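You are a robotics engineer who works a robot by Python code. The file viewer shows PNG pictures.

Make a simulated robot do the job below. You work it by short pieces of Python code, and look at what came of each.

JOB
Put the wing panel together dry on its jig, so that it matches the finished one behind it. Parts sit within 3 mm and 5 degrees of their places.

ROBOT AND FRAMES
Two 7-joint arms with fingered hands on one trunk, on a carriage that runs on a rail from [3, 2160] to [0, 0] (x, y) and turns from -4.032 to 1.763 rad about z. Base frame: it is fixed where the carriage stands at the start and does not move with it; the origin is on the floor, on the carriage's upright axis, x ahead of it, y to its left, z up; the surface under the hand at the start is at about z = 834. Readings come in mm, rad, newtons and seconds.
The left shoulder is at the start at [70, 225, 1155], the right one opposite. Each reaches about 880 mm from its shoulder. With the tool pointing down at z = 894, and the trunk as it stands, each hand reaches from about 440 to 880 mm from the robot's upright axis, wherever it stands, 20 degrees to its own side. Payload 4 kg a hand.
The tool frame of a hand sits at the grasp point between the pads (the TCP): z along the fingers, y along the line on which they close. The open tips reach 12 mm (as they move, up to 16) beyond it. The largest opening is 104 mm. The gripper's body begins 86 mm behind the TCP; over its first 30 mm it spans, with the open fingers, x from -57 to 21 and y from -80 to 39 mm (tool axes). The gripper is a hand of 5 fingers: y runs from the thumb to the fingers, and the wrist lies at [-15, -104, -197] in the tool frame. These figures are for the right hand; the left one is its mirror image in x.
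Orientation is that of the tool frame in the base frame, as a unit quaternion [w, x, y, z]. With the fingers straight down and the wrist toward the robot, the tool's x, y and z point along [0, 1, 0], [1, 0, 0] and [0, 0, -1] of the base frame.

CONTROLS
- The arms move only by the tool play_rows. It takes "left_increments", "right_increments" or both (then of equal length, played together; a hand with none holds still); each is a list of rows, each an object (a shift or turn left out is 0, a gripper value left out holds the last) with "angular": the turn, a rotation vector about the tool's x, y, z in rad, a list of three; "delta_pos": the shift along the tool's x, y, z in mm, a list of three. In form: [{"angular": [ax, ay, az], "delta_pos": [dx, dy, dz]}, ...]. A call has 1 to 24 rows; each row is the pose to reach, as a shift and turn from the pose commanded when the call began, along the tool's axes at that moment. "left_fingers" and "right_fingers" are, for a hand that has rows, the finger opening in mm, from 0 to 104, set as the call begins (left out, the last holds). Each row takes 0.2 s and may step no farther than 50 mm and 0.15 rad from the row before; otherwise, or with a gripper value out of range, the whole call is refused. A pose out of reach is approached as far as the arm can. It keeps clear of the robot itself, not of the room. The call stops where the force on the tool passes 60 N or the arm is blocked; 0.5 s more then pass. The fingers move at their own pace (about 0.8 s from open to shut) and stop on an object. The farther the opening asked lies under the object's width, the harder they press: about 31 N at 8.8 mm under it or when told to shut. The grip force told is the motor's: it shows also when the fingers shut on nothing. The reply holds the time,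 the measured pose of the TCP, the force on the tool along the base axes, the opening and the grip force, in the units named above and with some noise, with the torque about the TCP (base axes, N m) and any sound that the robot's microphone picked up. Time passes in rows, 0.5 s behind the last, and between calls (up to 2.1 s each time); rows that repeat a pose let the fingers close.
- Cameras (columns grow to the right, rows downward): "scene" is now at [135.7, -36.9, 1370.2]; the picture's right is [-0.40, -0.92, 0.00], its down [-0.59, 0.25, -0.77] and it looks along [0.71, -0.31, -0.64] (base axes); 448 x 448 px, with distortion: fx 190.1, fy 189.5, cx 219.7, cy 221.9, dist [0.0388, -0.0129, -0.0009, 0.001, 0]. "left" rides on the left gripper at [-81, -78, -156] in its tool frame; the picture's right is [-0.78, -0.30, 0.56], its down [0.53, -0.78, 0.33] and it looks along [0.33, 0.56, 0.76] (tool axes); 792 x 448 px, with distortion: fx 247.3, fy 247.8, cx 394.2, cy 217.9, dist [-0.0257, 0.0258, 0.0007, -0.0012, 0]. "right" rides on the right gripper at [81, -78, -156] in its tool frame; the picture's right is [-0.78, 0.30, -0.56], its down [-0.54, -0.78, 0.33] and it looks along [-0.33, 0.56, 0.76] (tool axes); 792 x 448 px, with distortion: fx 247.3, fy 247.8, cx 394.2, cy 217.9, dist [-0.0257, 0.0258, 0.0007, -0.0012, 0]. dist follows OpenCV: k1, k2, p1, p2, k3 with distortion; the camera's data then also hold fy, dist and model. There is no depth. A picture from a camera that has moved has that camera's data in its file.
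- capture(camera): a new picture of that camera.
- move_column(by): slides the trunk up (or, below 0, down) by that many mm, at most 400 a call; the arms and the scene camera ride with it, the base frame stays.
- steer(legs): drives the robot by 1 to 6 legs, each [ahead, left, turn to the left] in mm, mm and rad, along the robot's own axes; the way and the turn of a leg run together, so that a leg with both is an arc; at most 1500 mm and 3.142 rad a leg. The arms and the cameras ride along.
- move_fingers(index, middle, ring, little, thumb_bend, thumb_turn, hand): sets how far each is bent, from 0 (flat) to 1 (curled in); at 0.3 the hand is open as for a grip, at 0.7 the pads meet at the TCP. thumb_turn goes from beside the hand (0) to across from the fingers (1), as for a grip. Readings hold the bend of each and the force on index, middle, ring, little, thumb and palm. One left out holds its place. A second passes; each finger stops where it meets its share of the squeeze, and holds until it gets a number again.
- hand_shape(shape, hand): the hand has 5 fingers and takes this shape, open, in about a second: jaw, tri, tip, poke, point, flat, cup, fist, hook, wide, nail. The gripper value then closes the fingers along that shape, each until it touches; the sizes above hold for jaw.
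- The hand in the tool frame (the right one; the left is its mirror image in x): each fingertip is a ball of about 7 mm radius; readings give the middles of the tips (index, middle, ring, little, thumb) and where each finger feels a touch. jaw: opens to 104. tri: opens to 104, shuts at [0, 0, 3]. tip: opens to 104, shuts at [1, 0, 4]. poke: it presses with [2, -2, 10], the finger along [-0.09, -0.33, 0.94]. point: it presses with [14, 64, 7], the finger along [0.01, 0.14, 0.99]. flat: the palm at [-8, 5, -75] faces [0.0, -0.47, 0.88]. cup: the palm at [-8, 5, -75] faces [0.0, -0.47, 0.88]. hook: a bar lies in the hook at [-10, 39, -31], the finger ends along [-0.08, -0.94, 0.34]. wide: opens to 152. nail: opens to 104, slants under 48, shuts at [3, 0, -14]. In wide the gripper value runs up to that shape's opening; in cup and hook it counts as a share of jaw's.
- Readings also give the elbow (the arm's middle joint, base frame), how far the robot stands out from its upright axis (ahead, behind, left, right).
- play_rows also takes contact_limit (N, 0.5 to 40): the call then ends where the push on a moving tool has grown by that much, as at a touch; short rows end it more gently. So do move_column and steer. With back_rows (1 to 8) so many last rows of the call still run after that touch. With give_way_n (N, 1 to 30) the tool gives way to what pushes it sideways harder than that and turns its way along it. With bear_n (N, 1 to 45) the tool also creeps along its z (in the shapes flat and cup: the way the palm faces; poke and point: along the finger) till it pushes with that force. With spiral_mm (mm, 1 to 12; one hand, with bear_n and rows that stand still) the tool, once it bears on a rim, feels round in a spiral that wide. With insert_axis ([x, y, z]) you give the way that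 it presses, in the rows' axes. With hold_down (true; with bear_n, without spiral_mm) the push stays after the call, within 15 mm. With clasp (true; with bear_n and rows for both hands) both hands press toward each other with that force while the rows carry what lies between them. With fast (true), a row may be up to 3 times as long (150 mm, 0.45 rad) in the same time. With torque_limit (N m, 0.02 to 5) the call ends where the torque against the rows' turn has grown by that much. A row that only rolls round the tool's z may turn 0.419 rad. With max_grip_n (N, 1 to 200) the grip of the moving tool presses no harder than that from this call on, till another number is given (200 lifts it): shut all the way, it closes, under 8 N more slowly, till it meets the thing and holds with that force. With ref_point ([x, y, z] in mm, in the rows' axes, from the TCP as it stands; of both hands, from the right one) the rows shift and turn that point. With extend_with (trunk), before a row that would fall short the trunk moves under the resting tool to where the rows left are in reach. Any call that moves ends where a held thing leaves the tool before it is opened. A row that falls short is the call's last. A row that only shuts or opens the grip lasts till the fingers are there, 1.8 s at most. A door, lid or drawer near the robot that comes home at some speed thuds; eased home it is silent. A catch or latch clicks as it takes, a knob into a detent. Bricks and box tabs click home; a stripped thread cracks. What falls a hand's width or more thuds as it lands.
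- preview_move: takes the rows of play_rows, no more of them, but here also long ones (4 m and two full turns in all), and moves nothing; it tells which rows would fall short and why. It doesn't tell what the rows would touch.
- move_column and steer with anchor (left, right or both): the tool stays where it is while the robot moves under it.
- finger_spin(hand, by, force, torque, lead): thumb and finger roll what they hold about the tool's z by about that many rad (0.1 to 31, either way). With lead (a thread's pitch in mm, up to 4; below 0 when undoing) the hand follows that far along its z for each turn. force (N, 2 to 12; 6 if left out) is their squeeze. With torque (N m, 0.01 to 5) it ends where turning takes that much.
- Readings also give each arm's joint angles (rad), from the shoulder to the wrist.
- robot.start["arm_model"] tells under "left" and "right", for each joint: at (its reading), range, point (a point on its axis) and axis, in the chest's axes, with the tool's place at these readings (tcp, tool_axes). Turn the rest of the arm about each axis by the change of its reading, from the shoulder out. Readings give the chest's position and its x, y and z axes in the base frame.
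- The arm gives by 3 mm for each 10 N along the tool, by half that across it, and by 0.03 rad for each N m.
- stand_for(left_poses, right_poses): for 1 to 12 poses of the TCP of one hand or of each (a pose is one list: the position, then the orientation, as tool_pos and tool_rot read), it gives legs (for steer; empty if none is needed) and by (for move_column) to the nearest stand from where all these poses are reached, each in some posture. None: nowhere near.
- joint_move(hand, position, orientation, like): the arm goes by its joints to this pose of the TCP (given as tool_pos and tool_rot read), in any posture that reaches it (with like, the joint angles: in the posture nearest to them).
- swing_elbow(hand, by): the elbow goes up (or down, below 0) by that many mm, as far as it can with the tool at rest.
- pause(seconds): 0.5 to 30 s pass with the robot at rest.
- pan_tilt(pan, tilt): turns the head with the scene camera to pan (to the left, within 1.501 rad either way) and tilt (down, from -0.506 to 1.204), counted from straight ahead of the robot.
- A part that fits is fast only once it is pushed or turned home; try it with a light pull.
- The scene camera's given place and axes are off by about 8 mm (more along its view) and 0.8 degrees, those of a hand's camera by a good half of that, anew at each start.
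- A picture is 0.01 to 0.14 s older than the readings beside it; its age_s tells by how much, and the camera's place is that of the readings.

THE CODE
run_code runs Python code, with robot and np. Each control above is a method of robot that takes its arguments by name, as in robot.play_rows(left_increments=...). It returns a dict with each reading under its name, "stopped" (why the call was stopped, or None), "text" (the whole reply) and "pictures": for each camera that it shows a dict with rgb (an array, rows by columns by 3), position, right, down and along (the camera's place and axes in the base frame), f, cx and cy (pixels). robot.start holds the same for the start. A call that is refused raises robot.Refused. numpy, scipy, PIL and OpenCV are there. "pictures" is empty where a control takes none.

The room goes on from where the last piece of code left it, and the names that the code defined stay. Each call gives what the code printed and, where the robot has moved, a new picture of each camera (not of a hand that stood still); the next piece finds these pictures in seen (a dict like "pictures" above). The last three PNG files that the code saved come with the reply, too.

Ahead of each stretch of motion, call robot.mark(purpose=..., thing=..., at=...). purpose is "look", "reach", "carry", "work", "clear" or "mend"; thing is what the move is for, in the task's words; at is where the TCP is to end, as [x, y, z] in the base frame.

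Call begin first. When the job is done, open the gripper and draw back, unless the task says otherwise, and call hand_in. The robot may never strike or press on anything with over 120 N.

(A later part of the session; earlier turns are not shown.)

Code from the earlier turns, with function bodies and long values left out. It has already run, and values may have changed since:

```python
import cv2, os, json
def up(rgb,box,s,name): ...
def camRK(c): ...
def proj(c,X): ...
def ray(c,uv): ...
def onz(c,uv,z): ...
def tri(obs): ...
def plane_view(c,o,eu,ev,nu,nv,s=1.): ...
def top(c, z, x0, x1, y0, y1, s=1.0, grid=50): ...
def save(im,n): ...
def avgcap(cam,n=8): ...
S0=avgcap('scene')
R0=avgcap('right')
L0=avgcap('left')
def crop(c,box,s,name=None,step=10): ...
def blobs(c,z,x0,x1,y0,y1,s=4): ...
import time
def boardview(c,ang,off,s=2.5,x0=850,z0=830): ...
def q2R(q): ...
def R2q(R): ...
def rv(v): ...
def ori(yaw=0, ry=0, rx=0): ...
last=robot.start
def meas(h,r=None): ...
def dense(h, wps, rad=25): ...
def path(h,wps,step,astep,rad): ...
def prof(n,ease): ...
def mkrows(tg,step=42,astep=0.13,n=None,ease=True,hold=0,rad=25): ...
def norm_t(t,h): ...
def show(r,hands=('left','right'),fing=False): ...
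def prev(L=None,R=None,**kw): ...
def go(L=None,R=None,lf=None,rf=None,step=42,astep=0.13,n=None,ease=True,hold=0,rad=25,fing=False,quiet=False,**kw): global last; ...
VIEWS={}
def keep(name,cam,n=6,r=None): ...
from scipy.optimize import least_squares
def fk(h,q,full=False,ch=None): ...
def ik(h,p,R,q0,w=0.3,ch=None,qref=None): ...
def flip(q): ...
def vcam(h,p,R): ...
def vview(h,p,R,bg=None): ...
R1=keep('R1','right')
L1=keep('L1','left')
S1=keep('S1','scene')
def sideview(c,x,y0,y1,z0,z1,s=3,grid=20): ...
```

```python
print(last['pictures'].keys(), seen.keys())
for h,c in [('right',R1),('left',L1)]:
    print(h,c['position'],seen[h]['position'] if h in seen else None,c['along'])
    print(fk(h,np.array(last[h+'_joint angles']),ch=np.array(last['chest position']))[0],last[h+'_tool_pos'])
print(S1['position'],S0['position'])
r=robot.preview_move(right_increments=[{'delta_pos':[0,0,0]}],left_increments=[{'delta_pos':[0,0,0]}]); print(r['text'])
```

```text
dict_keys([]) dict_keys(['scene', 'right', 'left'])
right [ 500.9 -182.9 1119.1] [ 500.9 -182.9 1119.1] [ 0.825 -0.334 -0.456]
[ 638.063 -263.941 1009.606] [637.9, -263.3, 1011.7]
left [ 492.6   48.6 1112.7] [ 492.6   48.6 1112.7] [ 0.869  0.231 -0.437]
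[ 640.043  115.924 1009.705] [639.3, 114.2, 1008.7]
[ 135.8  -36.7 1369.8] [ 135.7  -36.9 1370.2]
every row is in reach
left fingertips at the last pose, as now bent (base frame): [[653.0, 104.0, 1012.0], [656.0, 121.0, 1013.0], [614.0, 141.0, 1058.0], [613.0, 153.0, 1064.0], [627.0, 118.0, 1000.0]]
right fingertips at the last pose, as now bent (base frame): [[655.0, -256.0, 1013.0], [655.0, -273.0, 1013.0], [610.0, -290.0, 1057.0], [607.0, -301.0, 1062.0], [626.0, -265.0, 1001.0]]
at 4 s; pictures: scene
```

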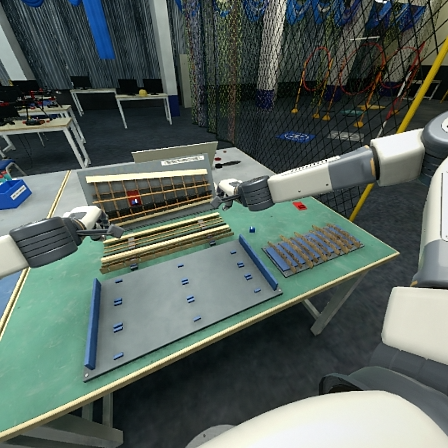

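```python
src = r'''
import numpy as np, cv2, scipy.sparse as sp
from scipy.sparse.linalg import splu
from scipy.spatial.transform import Rotation as Rot
SS=4
class Mesh:
    def __init__(s,V,F,lab,act=True):
        s.V=np.asarray(V,float); s.F=F; s.lab=lab; s.act=act
    def tf(s,R=None,t=None,about=None):
        V=s.V
        if R is not None:
            c=np.zeros(3) if about is None else np.asarray(about,float)
            V=(V-c)@R.T+c
        if t is not None: V=V+np.asarray(t,float)
        return Mesh(V,s.F,s.lab,s.act)
def loft(A,B,name,labs=None,act=True):
    n=len(A); F=[list(range(n)),list(range(n,2*n))]+[[i,(i+1)%n,n+(i+1)%n,n+i] for i in range(n)]
    lab=[name+'A',name+'B']+[name+str(i if labs is None else labs[i]) for i in range(n)]
    return Mesh(np.r_[np.asarray(A,float),np.asarray(B,float)],F,lab,act)
def box(x0,x1,y0,y1,z0,z1,name,act=True):
    s=[(x0,z0),(x0,z1),(x1,z1),(x1,z0)]
    return loft([(x,y0,z) for x,z in s],[(x,y1,z) for x,z in s],name,None,act)
def alongy(s0,y0,s1,y1,name,labs=None,act=True):
    return loft([(x,y0,z) for x,z in s0],[(x,y1,z) for x,z in s1],name,labs,act)
def cyl(c,r,z0,z1,name,n=12,act=True):
    a=np.arange(n)*2*np.pi/n
    return loft([(c[0]+r*np.cos(t),c[1]+r*np.sin(t),z0) for t in a],[(c[0]+r*np.cos(t),c[1]+r*np.sin(t),z1) for t in a],name,[0]*n,act)
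def _proj(cam,X):
    R,K,d,p=cam
    Y=(X-p)@R.T; z=np.maximum(Y[:,2],1e-3); x=Y[:,0]/z; y=Y[:,1]/z
    r2=x*x+y*y; bad=(r2>4.6)|(Y[:,2]<1)
    f=np.where(r2>4.6,np.sqrt(4.6/np.maximum(r2,1e-9)),1.); x=x*f;y=y*f;r2=np.minimum(r2,4.6)
    k=1+d[0]*r2+d[1]*r2**2
    xd=x*k+2*d[2]*x*y+d[3]*(r2+2*x*x); yd=y*k+d[2]*(r2+2*y*y)+2*d[3]*x*y
    return np.stack([K[0,0]*xd+K[0,2],K[1,1]*yd+K[1,2]],-1),bad
_RAYS={}
def rays(K,d,H,W):
    key=(H,W)
    if key not in _RAYS:
        u,v=np.meshgrid(np.arange(W),np.arange(H))
        n=cv2.undistortPointsIter(np.stack([u,v],-1).reshape(-1,1,2).astype(float),K,d,None,None,(3,50,1e-9)).reshape(H,W,2).astype(np.float32)
        _RAYS[key]=cv2.resize(n,(W*SS,H*SS),interpolation=cv2.INTER_LINEAR)
    return _RAYS[key]
def clipz(P,zmin=15):
    if (P[:,2]>zmin).all(): return P
    out=[]
    for i in range(len(P)):
        a,b=P[i],P[(i+1)%len(P)]
        if a[2]>zmin: out.append(a)
        if (a[2]>zmin)!=(b[2]>zmin): out.append(a+(b-a)*(zmin-a[2])/(b[2]-a[2]))
    return np.array(out)
def render(cam,meshes,H,W):
    R,K,d,p=cam; N=rays(K,d,H,W)
    fid=np.zeros((H*SS,W*SS),np.int32); zb=np.full((H*SS,W*SS),1e9,np.float32)
    labs=['bg']; k=0; c0=(np.eye(3),K,d,np.zeros(3))
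    for m in meshes:
        Y=(m.V-p)@R.T
        for f,l in zip(m.F,m.lab):
            k+=1; labs.append(l); P=Y[f]
            n=np.cross(P-P[0],np.roll(P,-1,0)-P[0]).sum(0); nn=np.linalg.norm(n)
            if nn<1e-6: continue
            n/=nn; dd=n@P.mean(0); P=clipz(P)
            if len(P)<3: continue
            Q=np.roll(P,-1,0); L=np.linalg.norm(Q-P,axis=1)
            if L.max()>8: P=np.concatenate([np.linspace(a,b,int(l_/8)+1,endpoint=False) for a,b,l_ in zip(P,Q,L)])
            uv,bad=_proj(c0,P)
            if bad.all() and L.max()<100: continue
            uv=(uv+.5)*SS-.5
            x0,y0=np.maximum(np.floor(uv.min(0)).astype(int),0); x1=min(int(uv[:,0].max())+2,W*SS); y1=min(int(uv[:,1].max())+2,H*SS)
            if x1<=x0 or y1<=y0: continue
            M=np.zeros((y1-y0,x1-x0),np.uint8)
            cv2.fillPoly(M,[np.int32(np.round((uv-[x0,y0])*16))],1,cv2.LINE_8,4)
            nz=cv2.findNonZero(M)
            if nz is None: continue
            nz=nz.reshape(-1,2); xs=nz[:,0]+x0; ys=nz[:,1]+y0
            r=N[ys,xs]; den=r[:,0]*n[0]+r[:,1]*n[1]+n[2]
            with np.errstate(divide='ignore',invalid='ignore'): z=dd/den
            z=np.where(z>0,z,P[:,2].max()); z=np.clip(z,P[:,2].min(),P[:,2].max())
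            ok=z<zb[ys,xs]; xs=xs[ok];ys=ys[ok]; zb[ys,xs]=z[ok]; fid[ys,xs]=k
    return fid,labs
def edges(meshes):
    E={};k=0;o=0
    for m in meshes:
        for f in m.F:
            k+=1
            if m.act:
                for a,b in zip(f,f[1:]+f[:1]): E.setdefault((o+min(a,b),o+max(a,b)),[]).append(k)
        o+=len(m.V)
    ab=np.array(list(E.keys())); ff=np.array([(v+v)[:2] for v in E.values()])
    return ab,ff
def allV(meshes): return np.concatenate([m.V for m in meshes])
def samples(cam,meshes,fid,H,W):
    ab,ff=edges(meshes); V=allV(meshes); R,K,d,p=cam
    A=V[ab[:,0]];B=V[ab[:,1]]; L=np.linalg.norm(B-A,axis=1)
    tt=np.clip(((p-A)*(B-A)).sum(1)/np.maximum(L*L,1e-9),0,1); D=np.linalg.norm(A+(B-A)*tt[:,None]-p,axis=1)
    n=np.maximum((L*K[0,0]/np.maximum(D,60)*2.2).astype(int),2)
    e=np.repeat(np.arange(len(ab)),n); t=(np.arange(len(e))-np.repeat(np.cumsum(n)-n,n)+.5)/n[e]
    X=A[e]+(B-A)[e]*t[:,None]; uv,bad=_proj(cam,X); uv2,_=_proj(cam,X+(B-A)[e]/n[e][:,None]*.01)
    tg=(uv2-uv)*100; ds=np.linalg.norm(tg,axis=1); nr=np.stack([-tg[:,1],tg[:,0]],1)/np.maximum(ds,1e-9)[:,None]
    ok=~bad&(uv[:,0]>2)&(uv[:,0]<W-3)&(uv[:,1]>2)&(uv[:,1]<H-3)&(ds>1e-3)
    e,t,uv,ds,nr=e[ok],t[ok],uv[ok],ds[ok],nr[ok]
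    def at(q):
        q=np.round((q+.5)*SS-.5).astype(int); return fid[q[:,1],q[:,0]]
    fp=at(uv+.4*nr);fm=at(uv-.4*nr)
    ok=((fp==ff[e,0])|(fp==ff[e,1])|(fm==ff[e,0])|(fm==ff[e,1]))&(fp!=fm)
    return dict(a=ab[e[ok],0],b=ab[e[ok],1],t=t[ok],uv=uv[ok],ds=ds[ok],n=nr[ok],fp=fp[ok],fm=fm[ok])
def blur(im,k,ex=0):
    s,a,s2=k; g=lambda q: cv2.GaussianBlur(im,(0,0),float(np.hypot(q,ex)))
    return g(s) if a==0 else (1+a)*g(s)-a*g(s2)
KERN={'right':[(0.55,0.5,1.3),(1.2,0,0)],'left':[(0.9,0,0),(1.4,0,0)],'scene':[(0.55,0.5,1.3),(1.2,0,0)]}
def ycc(rgb):
    r,g,b=[rgb[...,i].astype(np.float32) for i in range(3)]; y=.299*r+.587*g+.114*b
    return np.stack([y,.564*(b-y),.713*(r-y)],-1)
def hat(x,y,g,nx):
    fx=x/g;fy=y/g;i=np.floor(fx).astype(int);j=np.floor(fy).astype(int);a=fx-i;b=fy-j
    return np.stack([j*nx+i,j*nx+i+1,(j+1)*nx+i,(j+1)*nx+i+1],1),np.stack([(1-a)*(1-b),a*(1-b),(1-a)*b,a*b],1)
def view_terms(c,cam,meshes,dproj,ex=0,g=14,mask=None,kern=None,rob=9.):
    H,W=c['rgb'].shape[:2]; kern=kern or KERN[c['cam']]
    fid,labs=render(cam,meshes,H,W); S=samples(cam,meshes,fid,H,W)
    ul={l:i for i,l in enumerate(dict.fromkeys(labs))}; lut=np.array([ul[l] for l in labs],np.uint8 if len(ul)<256 else np.int32)
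    if mask is not None:
        q=np.round(S['uv']).astype(int); ok=mask[q[:,1],q[:,0]]>0; S={k:v[ok] for k,v in S.items()}
    if len(S['t'])<10: return None
    use=np.zeros((H,W),np.uint8); q=np.round(S['uv']).astype(int); use[q[:,1],q[:,0]]=1
    rad=int(3+2*ex); use=cv2.dilate(use,cv2.getStructuringElement(cv2.MORPH_ELLIPSE,(2*rad+1,2*rad+1)))
    if mask is not None: use&=(mask>0).astype(np.uint8)
    use[:2]=0;use[-3:]=0;use[:,:2]=0;use[:,-3:]=0
    ys,xs=np.nonzero(use); n=len(xs)
    pad=int(8+3*ex); X0=max(xs.min()-pad,0);X1=min(xs.max()+pad+1,W);Y0=max(ys.min()-pad,0);Y1=min(ys.max()+pad+1,H)
    lab=lut[fid[Y0*SS:Y1*SS,X0*SS:X1*SS]]; h,w=Y1-Y0,X1-X0; lx=xs-X0;ly=ys-Y0
    pix=(np.arange(h*SS)//SS)[:,None]*w+(np.arange(w*SS)//SS)[None,:]
    pres=np.nonzero(np.bincount(lab.ravel()))[0]; rm=np.zeros(len(ul),int); rm[pres]=np.arange(len(pres))
    cov=(np.bincount((rm[lab]*(h*w)+pix).ravel(),minlength=len(pres)*h*w).reshape(len(pres),h,w)/SS**2).astype(np.float32)
    g=g+6*ex; nx=int(W/g)+3;ny=int(H/g)+3; hi,hw=hat(xs,ys,g,nx); si,sw=hat(S['uv'][:,0],S['uv'][:,1],g,nx)
    I=ycc(c['rgb']); I=cv2.GaussianBlur(I,(0,0),ex) if ex>0 else I; I=I[ys,xs]
    Vn=dproj(S) if dproj else np.zeros((len(S['t']),0)); cols=np.nonzero(np.abs(Vn).max(0)>1e-9)[0] if Vn.shape[1] else []
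    Hs=np.zeros((Vn.shape[1],)*2);gs=np.zeros(Vn.shape[1]); res=np.zeros((n,3)); wt=np.ones(n)
    pi,pw=hat(S['uv'][:,0]-X0,S['uv'][:,1]-Y0,1.,w)
    for k,chs in zip(kern,[[0],[1,2]]):
        rr=[];cc=[];vv=[]
        for j in range(len(pres)):
            v=blur(cov[j],k,ex)[ly,lx]; nz=np.nonzero(np.abs(v)>0.004)[0]
            rr.append(np.repeat(nz,4));cc.append((hi[nz]+j*nx*ny).ravel());vv.append((hw[nz]*v[nz,None]).ravel())
        rr=np.concatenate(rr);cc=np.concatenate(cc);vv=np.concatenate(vv)
        uc,ci=np.unique(cc,return_inverse=True); A=sp.csr_matrix((vv,(rr,ci)),shape=(n,len(uc)))
        pa=[];pb=[]
        for o in (1,nx):
            j=np.searchsorted(uc,uc+o); j[j>=len(uc)]=0; ok=uc[j]==uc+o; pa.append(np.nonzero(ok)[0]);pb.append(j[ok])
        pa=np.concatenate(pa);pb=np.concatenate(pb); m=len(pa)
        D=sp.csr_matrix((np.r_[np.ones(m),-np.ones(m)],(np.r_[np.arange(m),np.arange(m)],np.r_[pa,pb])),shape=(m,len(uc)))
        lam=np.where(uc[pa]<nx*ny,0.3,2.0) if pres[0]==0 else np.full(m,2.0)
        Rg=D.T@sp.diags(lam)@D+0.02*sp.eye(len(uc))
        for it in range(2 if chs==[0] else 1):
            if it==1: wt=1/(1+cv2_local(res[:,0]**2,lx,ly,h,w)/rob**2)
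            AW=sp.diags(wt)@A; lu=splu((A.T@AW+Rg).tocsc()); col={}
            for ch in chs:
                mu=I[:,ch].mean(); x=lu.solve(AW.T@(I[:,ch]-mu)); col[ch]=x; res[:,ch]=I[:,ch]-mu-A@x
        if len(cols)==0: continue
        def cat(f,x):
            key=si+(rm[lut[f]]*nx*ny)[:,None]; j=np.searchsorted(uc,key); j[j>=len(uc)]=0; ok=(uc[j]==key)*sw
            return (x[j]*ok).sum(1)/np.maximum(ok.sum(1),1e-6)
        kk=(np.sqrt(max(k[0]**2-0.08,0.15)),k[1],k[2])
        for ch in chs:
            dc=(cat(S['fm'],col[ch])-cat(S['fp'],col[ch]))*S['ds']
            J=np.zeros((n,len(cols)),np.float32)
            for a,j in enumerate(cols):
                v=dc*Vn[:,j]; nz=np.nonzero(v)[0]
                im=np.bincount(np.clip(pi[nz].ravel(),0,h*w-1),(pw[nz]*v[nz,None]).ravel(),h*w).reshape(h,w).astype(np.float32)
                J[:,a]=blur(im,kk,ex)[ly,lx]
            AJ=AW.T@J; JW=J*wt[:,None]
            Hs[np.ix_(cols,cols)]+=J.T@JW-AJ.T@lu.solve(AJ.astype(float)); gs[cols]+=JW.T@res[:,ch]
    return dict(H=Hs,g=gs,rms=np.sqrt((res**2*wt[:,None]).sum(0)/wt.sum()),n=n,S=S,res=res,xy=(xs,ys))
def cv2_local(v,lx,ly,h,w):
    a=np.zeros((h,w),np.float32);b=a.copy();a[ly,lx]=v;b[ly,lx]=1
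    return (cv2.GaussianBlur(a,(0,0),1.5)/np.maximum(cv2.GaussianBlur(b,(0,0),1.5),1e-3))[ly,lx]
'''
open('fitlib.py','w').write(src); exec(src)
PAR={}
def camof(name,P=None):
    P=PAR if P is None else P
    c=VIEWS[name]
    if '_RK' not in c: c['_RK']=camRK(c)
    R,K,d,p=c['_RK']; k=c['cam'][0]
    g=lambda pre: np.array([P.get(pre+a,0.) for a in 'xyz'])
    p2=p+R.T@g(k+'.t')+g(name+'.t'); R2=rv(g(k+'.r')*1e-3)@R@rv(g(name+'.r')*1e-3).T
    return R2,K,d,p2
def cal(name,P=None):
    R,K,d,p=camof(name,P); c=dict(VIEWS[name]); c['right'],c['down'],c['along']=R; c['position']=p; return c
def fit(model,names,free,sched=(0,0,0),P=None,verbose=True,mean=None,neff=60.,g=14,rob=9.):
    P=PAR if P is None else P
    keys=list(free); sig=np.array([free[k] for k in keys]); 
    for k in keys: P.setdefault(k,0.)
    mu=np.array([(mean or {}).get(k,0. if ('.t' in k or '.r' in k) else P[k]) for k in keys])
    for ex in sched:
        Hs=np.zeros((len(keys),)*2);gs=np.zeros(len(keys));info=[]; cache={}
        for nm in names:
            ck=nm if getattr(model,'perview',False) else 0
            if ck not in cache:
                M=model(P,nm); V=allV(M); dV={}
                for k in keys:
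                    if '.t' in k or '.r' in k: continue
                    Q=dict(P);Q[k]+=0.02; d_=allV(model(Q,nm))-V
                    if np.abs(d_).max()>0: dV[k]=d_
                cache[ck]=(M,V,dV)
            M,V,dV=cache[ck]; cam=camof(nm,P)
            def dproj(S):
                pt=lambda V: V[S['a']]*(1-S['t'][:,None])+V[S['b']]*S['t'][:,None]
                X=pt(V);u0,_=_proj(cam,X); out=np.zeros((len(X),len(keys)))
                for j,k in enumerate(keys):
                    if k in dV: u,_=_proj(cam,X+pt(dV[k]))
                    elif k.split('.')[0] in (nm,VIEWS[nm]['cam'][0]) and '.' in k:
                        Q=dict(P);Q[k]+=0.02; u,_=_proj(camof(nm,Q),X)
                    else: continue
                    out[:,j]=((u-u0)*S['n']).sum(1)/0.02
                return out
            T=view_terms(VIEWS[nm],cam,M,dproj,ex,g=g,mask=VIEWS[nm].get('mask'),rob=rob)
            if T is None: continue
            w=1/(neff*16.)*(1+ex)**2; Hs+=T['H']*w;gs+=T['g']*w; info.append((nm,T['n'],round(float(T['rms'][0]),1))); VIEWS[nm]['_T']=T
        x=np.array([P[k] for k in keys]); A=Hs+np.diag(1/sig**2)
        dx=np.linalg.solve(A,gs-(x-mu)/sig**2)
        for k,v in zip(keys,x+dx): P[k]=float(v)
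        if verbose: print(ex,info,'max step',keys[np.abs(dx).argmax()],round(float(np.abs(dx).max()),2))
    sd=np.sqrt(np.diag(np.linalg.inv(A)))
    return dict(zip(keys,sd))
def rep(sd,P=None):
    P=PAR if P is None else P
    print(', '.join('%s %.2f(%.2f)'%(k,P[k],s) for k,s in sd.items()))
def overlay(name,M,box_=None,s=2,P=None,col=(255,0,255),step=0):
    c=VIEWS[name];H,W=c['rgb'].shape[:2];cam=camof(name,P)
    fid,labs=render(cam,M,H,W);S=samples(cam,M,fid,H,W)
    box_=box_ or (0,0,W,H); im=crop(c,box_,s,None,step).copy()
    q=np.round((S['uv']-box_[:2])*s).astype(int); ok=(q[:,0]>=0)&(q[:,1]>=0)&(q[:,0]<im.shape[1])&(q[:,1]<im.shape[0])
    im[q[ok,1],q[ok,0]]=col
    return im
def polymask(c,polys):
    m=np.ones(c['rgb'].shape[:2],np.uint8)
    for p in polys: cv2.fillPoly(m,[np.int32(p)],0)
    return m
HR_open=[(396,205),(420,180),(470,160),(520,160),(792,290),(792,448),(560,448),(500,335),(440,365),(355,388),(345,355),(405,305),(430,262),(470,243),(440,238),(405,222)]
HR_shut=[(376,245),(385,218),(410,190),(470,160),(520,160),(792,290),(792,448),(560,448),(500,335),(430,345),(405,328),(378,312),(370,285),(385,274),(385,262)]
mir=lambda p:[(790-x,y) for x,y in p]
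R0['mask']=polymask(R0,[HR_open]);L0['mask']=polymask(L0,[mir(HR_open)]);R1['mask']=polymask(R1,[HR_shut]);L1['mask']=polymask(L1,[mir(HR_shut)])
PAR.update(zt=826,zp=834,jyaw=0,jy=-72,px0=342,px1=613,pyL=268,pyR=268,wi=252,ww=10,wh=30,wx0=356,wx1=600,
  bl=20,bh=6,bw=7,bg=5,bc=2,bcz=3,st=204,xm=434,xr=501.5,sr=56,xle=372.5,sle=-42,xte=569,ste=92,sw=8,
  ry=-72,rs=145,rw=22,rx0=620,rx1=822,zr=840,ryaw=0,hw=4,hh=6,hl=20,
  xs1=638,xs2=662,ts=4,sL=245,sy1=-72,sy2=-72,h1r=27,h1t=14,h2r=14,h2t=9.5,pit=50,slw=4.8,
  xst1=737,xst2=761,stw=5,sth=5,xcap=713,capw=8,caph=4,yst=-72)
def jigM(P,act=True):
    M=[];zp=P['zp'];jy=P['jy']
    M.append(box(P['px0'],P['px1'],jy-P['pyR'],jy+P['pyL'],P['zt'],zp,'pl'))
    for s in (1,-1):
        a,b=sorted([jy+s*P['wi'],jy+s*(P['wi']+P['ww'])]); M.append(box(P['wx0'],P['wx1'],a,b,zp,zp+P['wh'],'w%d'%s))
    def blk(x,slope,st,side,w,nm,gap):
        o=gap/2; sec=[(side*o,0),(side*o,P['bh']-P['bcz']),(side*(o+P['bc']),P['bh']),(side*(o+w),P['bh']),(side*(o+w),0)]
        m=alongy(sec,-P['bl']/2,sec,P['bl']/2,nm+str(side))
        return m.tf(rv([0,0,-np.arctan(slope*1e-3)])).tf(None,[x+slope*1e-3*st,jy+st,zp])
    for st in (-P['st'],0,P['st']):
        for side in (1,-1):
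            M.append(blk(P['xm'],0,st,side,P['bw'],'b',P['bg'])); M.append(blk(P['xr'],P['sr'],st,side,P['bw'],'b',P['bg']))
        M.append(blk(P['xle'],P['sle'],st,-1,P['sw'],'b',0)); M.append(blk(P['xte'],P['ste'],st,1,P['sw'],'b',0))
    R=rv([0,0,P['jyaw']*1e-3]); M=[m.tf(R,None,(480,-72,0)) for m in M]
    for m in M: m.act=act
    return M
def sparM(P,k):
    # local: y along, z up from the base
    L=P['sL'];hr,ht=P['h%dr'%k],P['h%dt'%k]; hh=lambda y:(hr+ht)/2+(hr-ht)/2*y/L
    pts=[(-L,0),(-L,ht)];labs=['e','t']; fr=P.get('sf%d'%k,0.3 if k==1 else 0.55)
    for i in range(10):
        y=(i-4.5)*P['pit'];w=P['slw']/2;c=P.get('slc',0.6)
        pts+=[(y-w-c,hh(y-w)),(y-w,hh(y)*fr),(y+w,hh(y)*fr),(y+w+c,hh(y+w))];labs+=['s1','sb','s2','t']
    pts+=[(L,hr),(L,0)];labs+=['e2','b']
    return loft([(-P['ts']/2,y,z) for y,z in pts],[(P['ts']/2,y,z) for y,z in pts],'sp%d'%k,labs)
PAR.update(sf1=0.3,sf2=0.55,slc=0.6,lex0=680,lex1=696,lehr=18,leht=12,tex0=784,tex1=808,tehr=9,teht=7,yle=-72,yte=-72,teh1=2,len0=5,lexm=4,lefm=0.75)
def rackM(P,have=('s1','s2','le','cap','st1','st2','te')):
    M=[];zr=P['zr']
    for s in (1,-1):
        y=P['ry']+s*P['rs']; M.append(box(P['rx0'],P['rx1'],y-P['rw']/2,y+P['rw']/2,P['zt'],zr,'rail'))
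        for x in (P['xs1'],P['xs2']):
            for sd in (1,-1):
                a,b=sorted([x+sd*P['bg']/2,x+sd*(P['bg']/2+P['hw'])]); M.append(box(a,b,y-P['hl']/2,y+P['hl']/2,zr,zr+P['hh'],'hold'))
    L=P['sL']
    if 's1' in have: M.append(sparM(P,1).tf(None,[P['xs1'],P['sy1'],zr]))
    if 's2' in have: M.append(sparM(P,2).tf(None,[P['xs2'],P['sy2'],zr]))
    for k in ('st1','st2'):
        if k in have: M.append(box(P['x'+k]-P['stw']/2,P['x'+k]+P['stw']/2,P['yst']-L,P['yst']+L,zr,zr+P['sth'],'str'))
    if 'cap' in have: M.append(box(P['xcap']-P['capw']/2,P['xcap']+P['capw']/2,P['yst']-L,P['yst']+L,zr,zr+P['caph'],'cap'))
    if 'te' in have:
        sec=lambda h:[(P['tex0'],zr),(P['tex0'],zr+h),(P['tex1'],zr+P['teh1']),(P['tex1'],zr)]
        M.append(alongy(sec(P['teht']),P['yte']-L,sec(P['tehr']),P['yte']+L,'te'))
    if 'le' in have:
        sec=lambda h:[(P['lex0'],zr),(P['lex0'],zr+P['len0']),(P['lex0']+P['lexm'],zr+h*P['lefm']),(P['lex1'],zr+h),(P['lex1'],zr)]
        M.append(alongy(sec(P['leht']),P['yle']-L,sec(P['lehr']),P['yle']+L,'le'))
    R=rv([0,0,P['ryaw']*1e-3]); return [m.tf(R,None,(720,-72,0)) for m in M]
def world(P,nm=None): return jigM(P)+rackM(P)
t0=time.time()
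M=world(PAR)
save(np.vstack([np.hstack([overlay('R0',M,(0,0,400,340),1.9),overlay('L0',M,(380,60,780,400),1.9)]),np.hstack([overlay('R1',M,(0,108,400,448),1.9),overlay('L1',M,(392,108,792,448),1.9)])]),'a.png')
print(time.time()-t0)
```

```text
3.287281036376953
at 4 s; pictures: a.png
```

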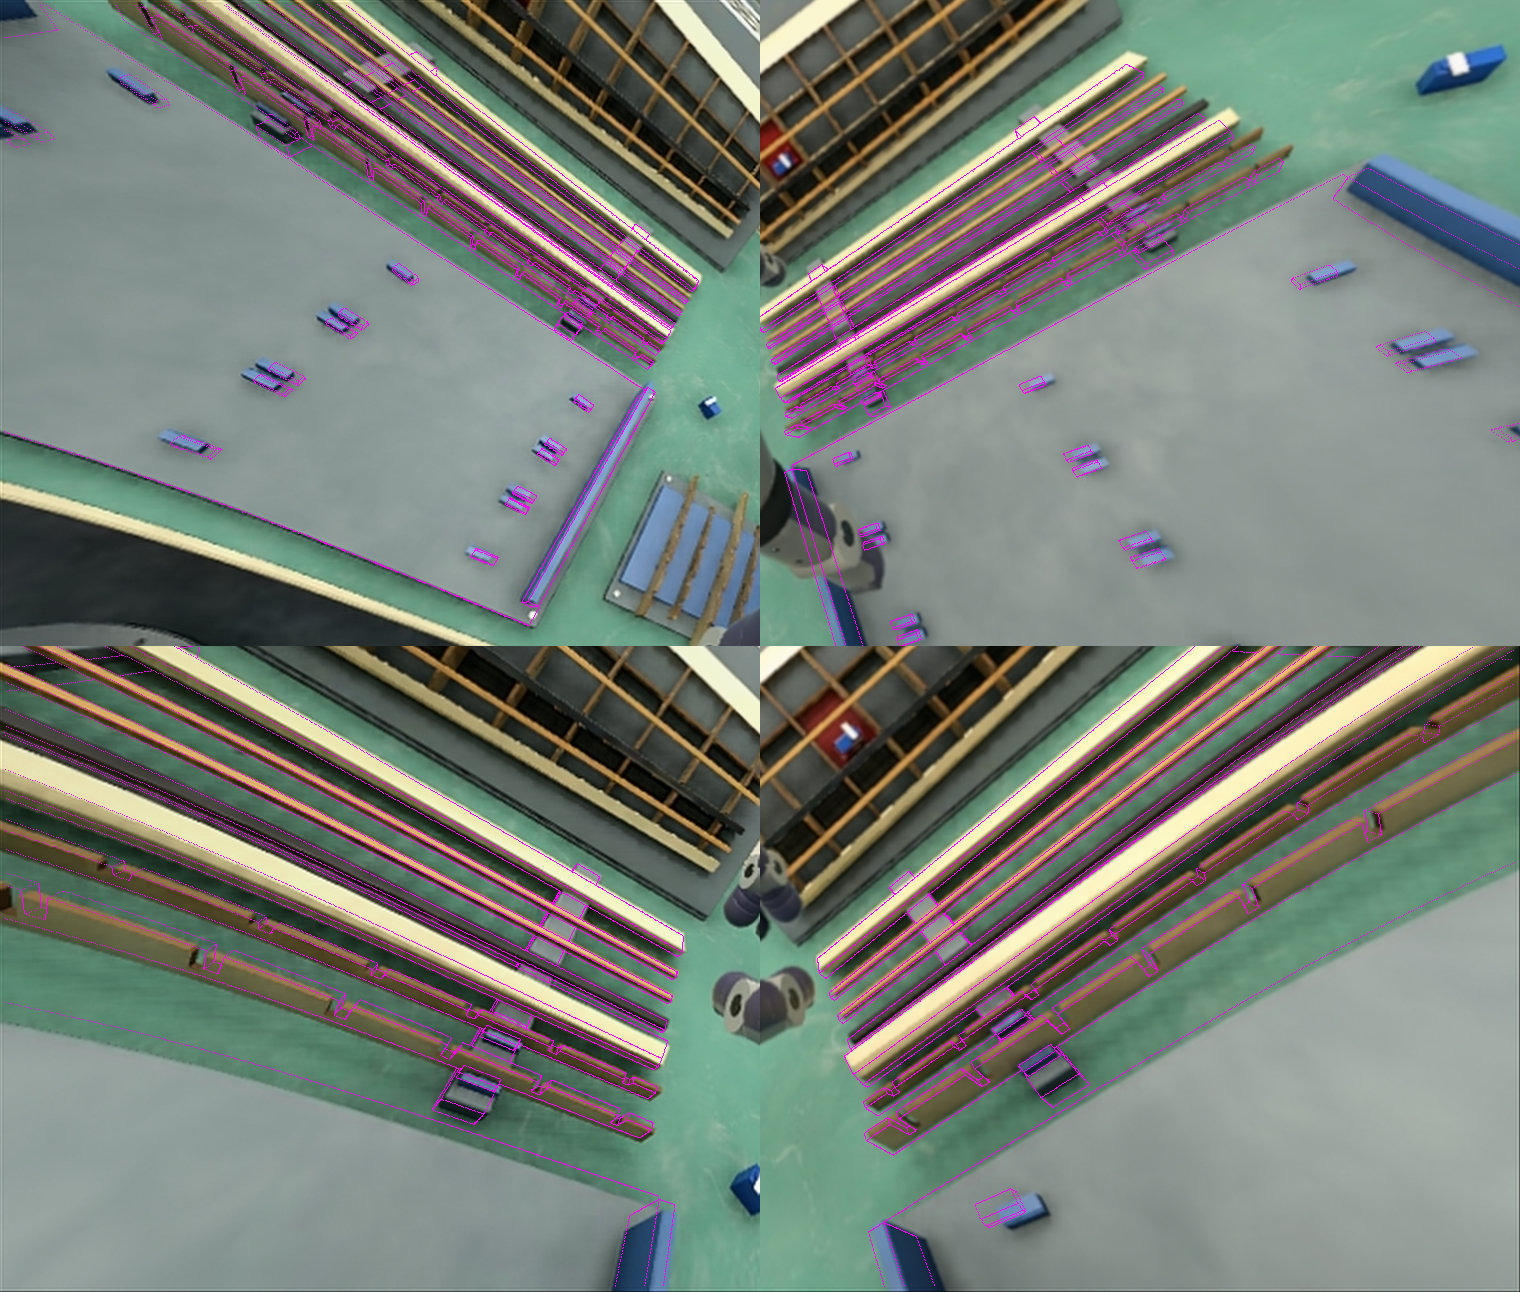

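```python
PTS={
'teM':{'R0':(210.5,141.22),'L0':(527.8,260.3)},'teR':{'R0':(305.88,210.32),'L0':(680.69,202.04)},'teL':{'R0':(68.44,42.23),'L0':(426.07,300.01),'L1':(528.3,403.7)},
'rM1':{'R0':(180.72,163.76),'L0':(550.89,297.25)},'rM0':{'R0':(174.24,168.13),'L0':(555.37,304.71)},'rR1':{'R0':(289.7,232.68),'L0':(728.94,238.36)},'rR0':{'R0':(286.2,237.67),'L0':(740.9,247.02)},
'mM1':{'R0':(144.29,192.96),'L0':(581.84,343.42)},'mM0':{'R0':(137.05,198.68),'L0':(588.32,352.77)},'leM':{'R0':(95.42,231.02),'L0':(626.95,406.56)},
'horn':{'R0':(374,211.3),'L0':(747.5,93.5),'R1':(400.6,389.2)},'shorn':{'L0':(393,144),'R1':(198.3,48.8),'L1':(440,153)},
's2t':{'R0':(363.5,156),'L0':(593.5,99.5),'R1':(356.2,280.6)},'s1t':{'L0':(604,106),'R1':(353.4,293.2)},
's2r':{'L0':(384.7,238.5),'L1':(430.3,289.8)},'s1r':{'L0':(387,247),'L1':(434.7,301.5)},
'f1':{'R0':(389.5,117),'L0':(550,46),'R1':(384,215)},'f2':{'R0':(402,99.5),'L0':(539,17),'R1':(400.5,190.7)},
'mt':{'L0':(660,137),'R1':(344.2,363.0)},'mr':{'L0':(393.5,285),'L1':(448.5,364.5)},'BR':{'R0':(380,142),'L0':(570,70),'R1':(371.5,251)}}
ck=[k+'.'+t+a for k in 'rl' for t in 'tr' for a in 'xyz']
X0=np.array([tri([(VIEWS[v],uv) for v,uv in o.items()])[0] for o in PTS.values()])
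def f(x):
    P=dict(zip(ck,x[:12])); X=x[13:].reshape(-1,3); r=[x[:12]/np.array(([3.]*3+[5.]*3)*2)]
    cams={v:camof(v,P) for v in ['R0','L0','R1','L1']}
    for i,o in enumerate(PTS.values()):
        for v,uv in o.items(): r.append((_proj(cams[v],X[i:i+1])[0][0]-uv)/0.5)
        if i<10: r.append([(X[i,2]-x[12])/0.3])
    return np.concatenate(r)
s=least_squares(f,np.r_[np.zeros(12),840,X0.ravel()],loss='soft_l1')
print(dict(zip(ck,s.x[:12].round(1))),s.x[12],np.sqrt(np.mean(s.fun**2)))
print(np.sqrt(np.diag(np.linalg.inv(s.jac.T@s.jac)))[:13])
for k,X in zip(PTS,s.x[13:].reshape(-1,3)): print(k,X.round(1))
```

```text
{'r.tx': np.float64(-1.3), 'r.ty': np.float64(0.6), 'r.tz': np.float64(13.7), 'r.rx': np.float64(-1.2), 'r.ry': np.float64(3.1), 'r.rz': np.float64(0.1), 'l.tx': np.float64(-0.1), 'l.ty': np.float64(1.4), 'l.tz': np.float64(7.8), 'l.rx': np.float64(5.4), 'l.ry': np.float64(3.1), 'l.rz': np.float64(-0.6)} 844.2704924815547 0.6674268221150604
[2.057 2.385 2.754 3.157 3.25  2.869 2.289 2.524 2.347 4.196 2.431 3.222 3.572]
teM [571.5 -74.9 844.3]
teR [ 553.8 -274.   844.3]
teL [589.5 124.1 844.2]
rM1 [508.  -72.7 844.3]
rM0 [496.4 -71.8 844.3]
rR1 [ 497.1 -271.9  844.3]
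rR0 [ 485.5 -271.5  844.3]
mM1 [442.  -72.4 844.3]
mM0 [430.4 -72.5 844.3]
leM [373.2 -73.3 844.3]
horn [ 642.3 -403.4  847.5]
shorn [897.6  23.9 940.8]
s2t [ 769.6 -318.7  839.8]
s1t [ 746.1 -319.   839.5]
s2r [769.8 175.2 837.2]
s1r [743.7 174.2 840. ]
f1 [ 883.8 -318.3  898.3]
f2 [ 908.4 -317.6  945.8]
mt [ 643.6 -318.6  852.5]
mr [642.1 173.7 865.4]
BR [ 866.2 -342.9  827.8]
at 4 s; pictures: none, as the robot has not moved
```

```python
PAR.update({k:float(v) for k,v in zip(ck,s.x[:12])})
PAR.update(zt=828,zp=838,jy=-72.3,st=199.3,xm=436.2,xr=502.2,sr=55,xle=377,sle=-42,xte=567.5,ste=90,px0=346,px1=613,wi=247,pyL=265,pyR=265,wx0=360,
  zr=836,xs1=643,xs2=668,xst1=745,xst2=769.7,xcap=720.5,lex0=687,lex1=703,tex0=792,tex1=816,rx0=625,rx1=830,sL=246.5,pit=50,h1r=28,h1t=16)
CAMF={k:(8. if k.endswith('tz') else 3.5 if '.t' in k else 6.) for k in ck}
t0=time.time()
F=dict(CAMF); F.update({k:5. for k in 'zp jy st xm xr xle xte px0 px1 wi pyL pyR wh wx0 wx1 zr xs1 xs2 xst1 xst2 xcap lex0 lex1 tex0 tex1 rx0 rx1 ry rs sL'.split()}); F.update(pit=1.)
sd=fit(world,['R0','L0','R1','L1'],F,sched=(3,3,2,2))
rep(sd);print(time.time()-t0)
M=world(PAR)
save(np.vstack([np.hstack([overlay('R0',M,(0,0,400,340),1.9),overlay('L0',M,(380,60,780,400),1.9)]),np.hstack([overlay('R1',M,(0,108,400,448),1.9),overlay('L1',M,(392,108,792,448),1.9)])]),'a.png')
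```

```text
3 [('R0', 48191, 3.6), ('L0', 54215, 3.8), ('R1', 73029, 5.2), ('L1', 77132, 5.5)] max step rx0 11.28
3 [('R0', 49257, 3.1), ('L0', 55300, 3.2), ('R1', 73567, 4.0), ('L1', 77568, 4.4)] max step pyL 4.7
2 [('R0', 44786, 3.9), ('L0', 50214, 4.0), ('R1', 70255, 5.4), ('L1', 74163, 5.3)] max step pyL 4.09
2 [('R0', 44836, 3.9), ('L0', 50208, 3.8), ('R1', 70200, 5.0), ('L1', 74167, 5.0)] max step pyR 1.16
r.tx 1.37(0.18), r.ty -7.29(0.12), r.tz 18.37(0.18), r.rx -6.19(0.27), r.ry 2.38(0.34), r.rz -3.69(0.14), l.tx -4.63(0.17), l.ty -10.05(0.14), l.tz 12.15(0.19), l.rx 8.61(0.32), l.ry 3.71(0.34), l.rz -2.52(0.14), zp 841.98(0.22), jy -72.41(0.05), st 197.26(0.10), xm 446.26(0.27), xr 511.11(0.26), xle 388.99(0.29), xte 577.11(0.27), px0 359.33(0.28), px1 623.69(0.27), wi 245.76(0.10), pyL 266.90(4.76), pyR 271.03(0.55), wh 38.56(0.13), wx0 372.74(0.47), wx1 609.34(0.27), zr 842.61(0.12), xs1 652.97(0.21), xs2 678.80(0.20), xst1 753.95(0.21), xst2 777.32(0.21), xcap 730.82(0.21), lex0 694.12(0.20), lex1 710.34(0.20), tex0 799.88(0.22), tex1 829.02(0.23), rx0 639.63(0.23), rx1 845.01(0.30), ry -71.49(0.05), rs 147.25(0.06), sL 244.90(0.10), pit 49.18(0.03)
37.516924142837524
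at 4 s; pictures: a.png
```

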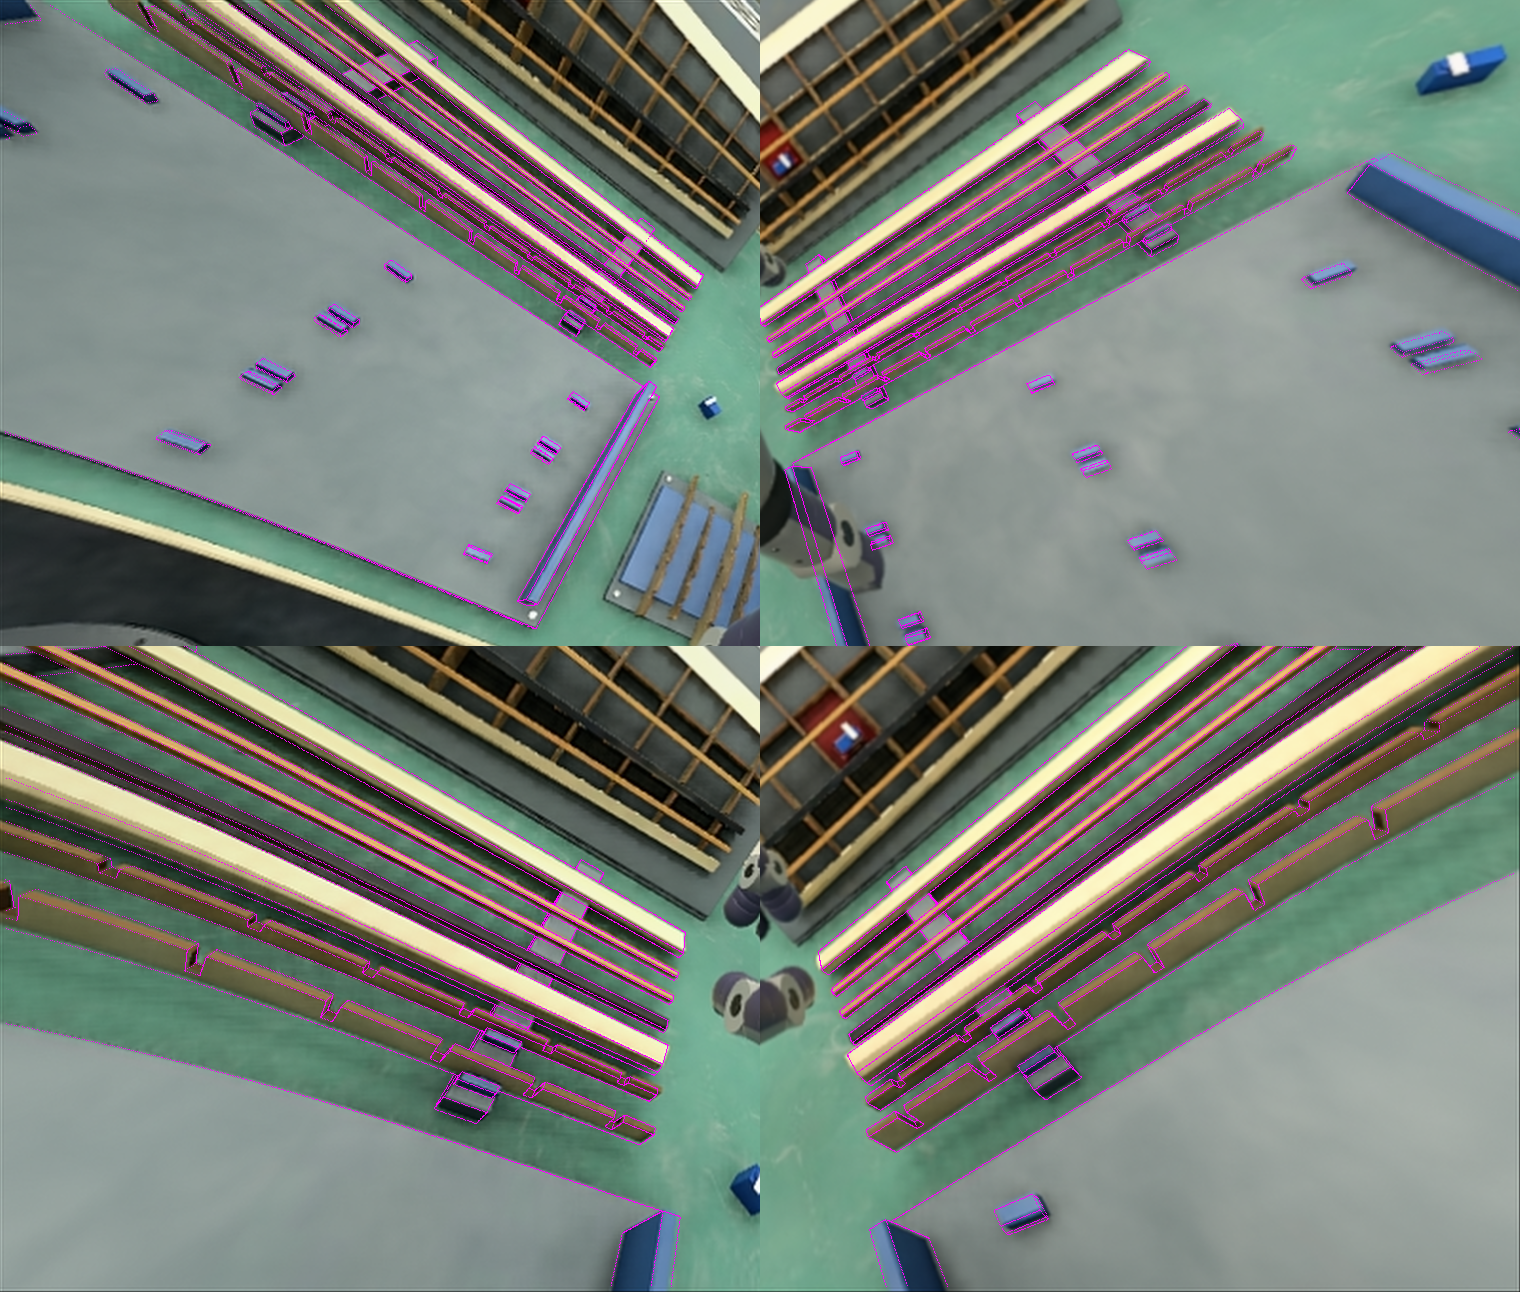

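```python
def tipsW(c,h=None):
    h=h or c['cam']; p,R=meas(h,c['rd']); return p+np.array(c['rd'][h+'_fingertips'])@R.T
def sphere_outline(cam,X,r,n=60):
    v=X-cam[3];d=np.linalg.norm(v);v/=d;a=np.cross(v,[0.3,0.2,1]);a/=np.linalg.norm(a);b=np.cross(v,a);t=np.linspace(0,2*np.pi,n)
    return _proj(cam,X+r*(np.cos(t)[:,None]*a+np.sin(t)[:,None]*b))[0]
P1=dict(zip(ck,s.x[:12]))
def tipcrop(nm,box_,sc,P):
    c=VIEWS[nm];im=crop(c,box_,sc).copy();cam=camof(nm,P)
    for X in tipsW(c)[[0,1,4]]:
        for q in sphere_outline(cam,X,7): cv2.circle(im,tuple(np.int32((q-box_[:2])*sc)),1,(255,0,255),-1)
    return im
save(np.vstack([np.hstack([tipcrop('R0',(385,180,445,240),8,P1),tipcrop('R0',(340,330,400,390),8,P1),tipcrop('R1',(360,230,440,310),6,P1)]),
 np.hstack([tipcrop('L0',(345,180,405,240),8,P1),tipcrop('L0',(395,330,455,390),8,P1),tipcrop('L1',(355,230,435,310),6,P1)])]),'a.png')
```

```text
at 4 s; pictures: a.png
```

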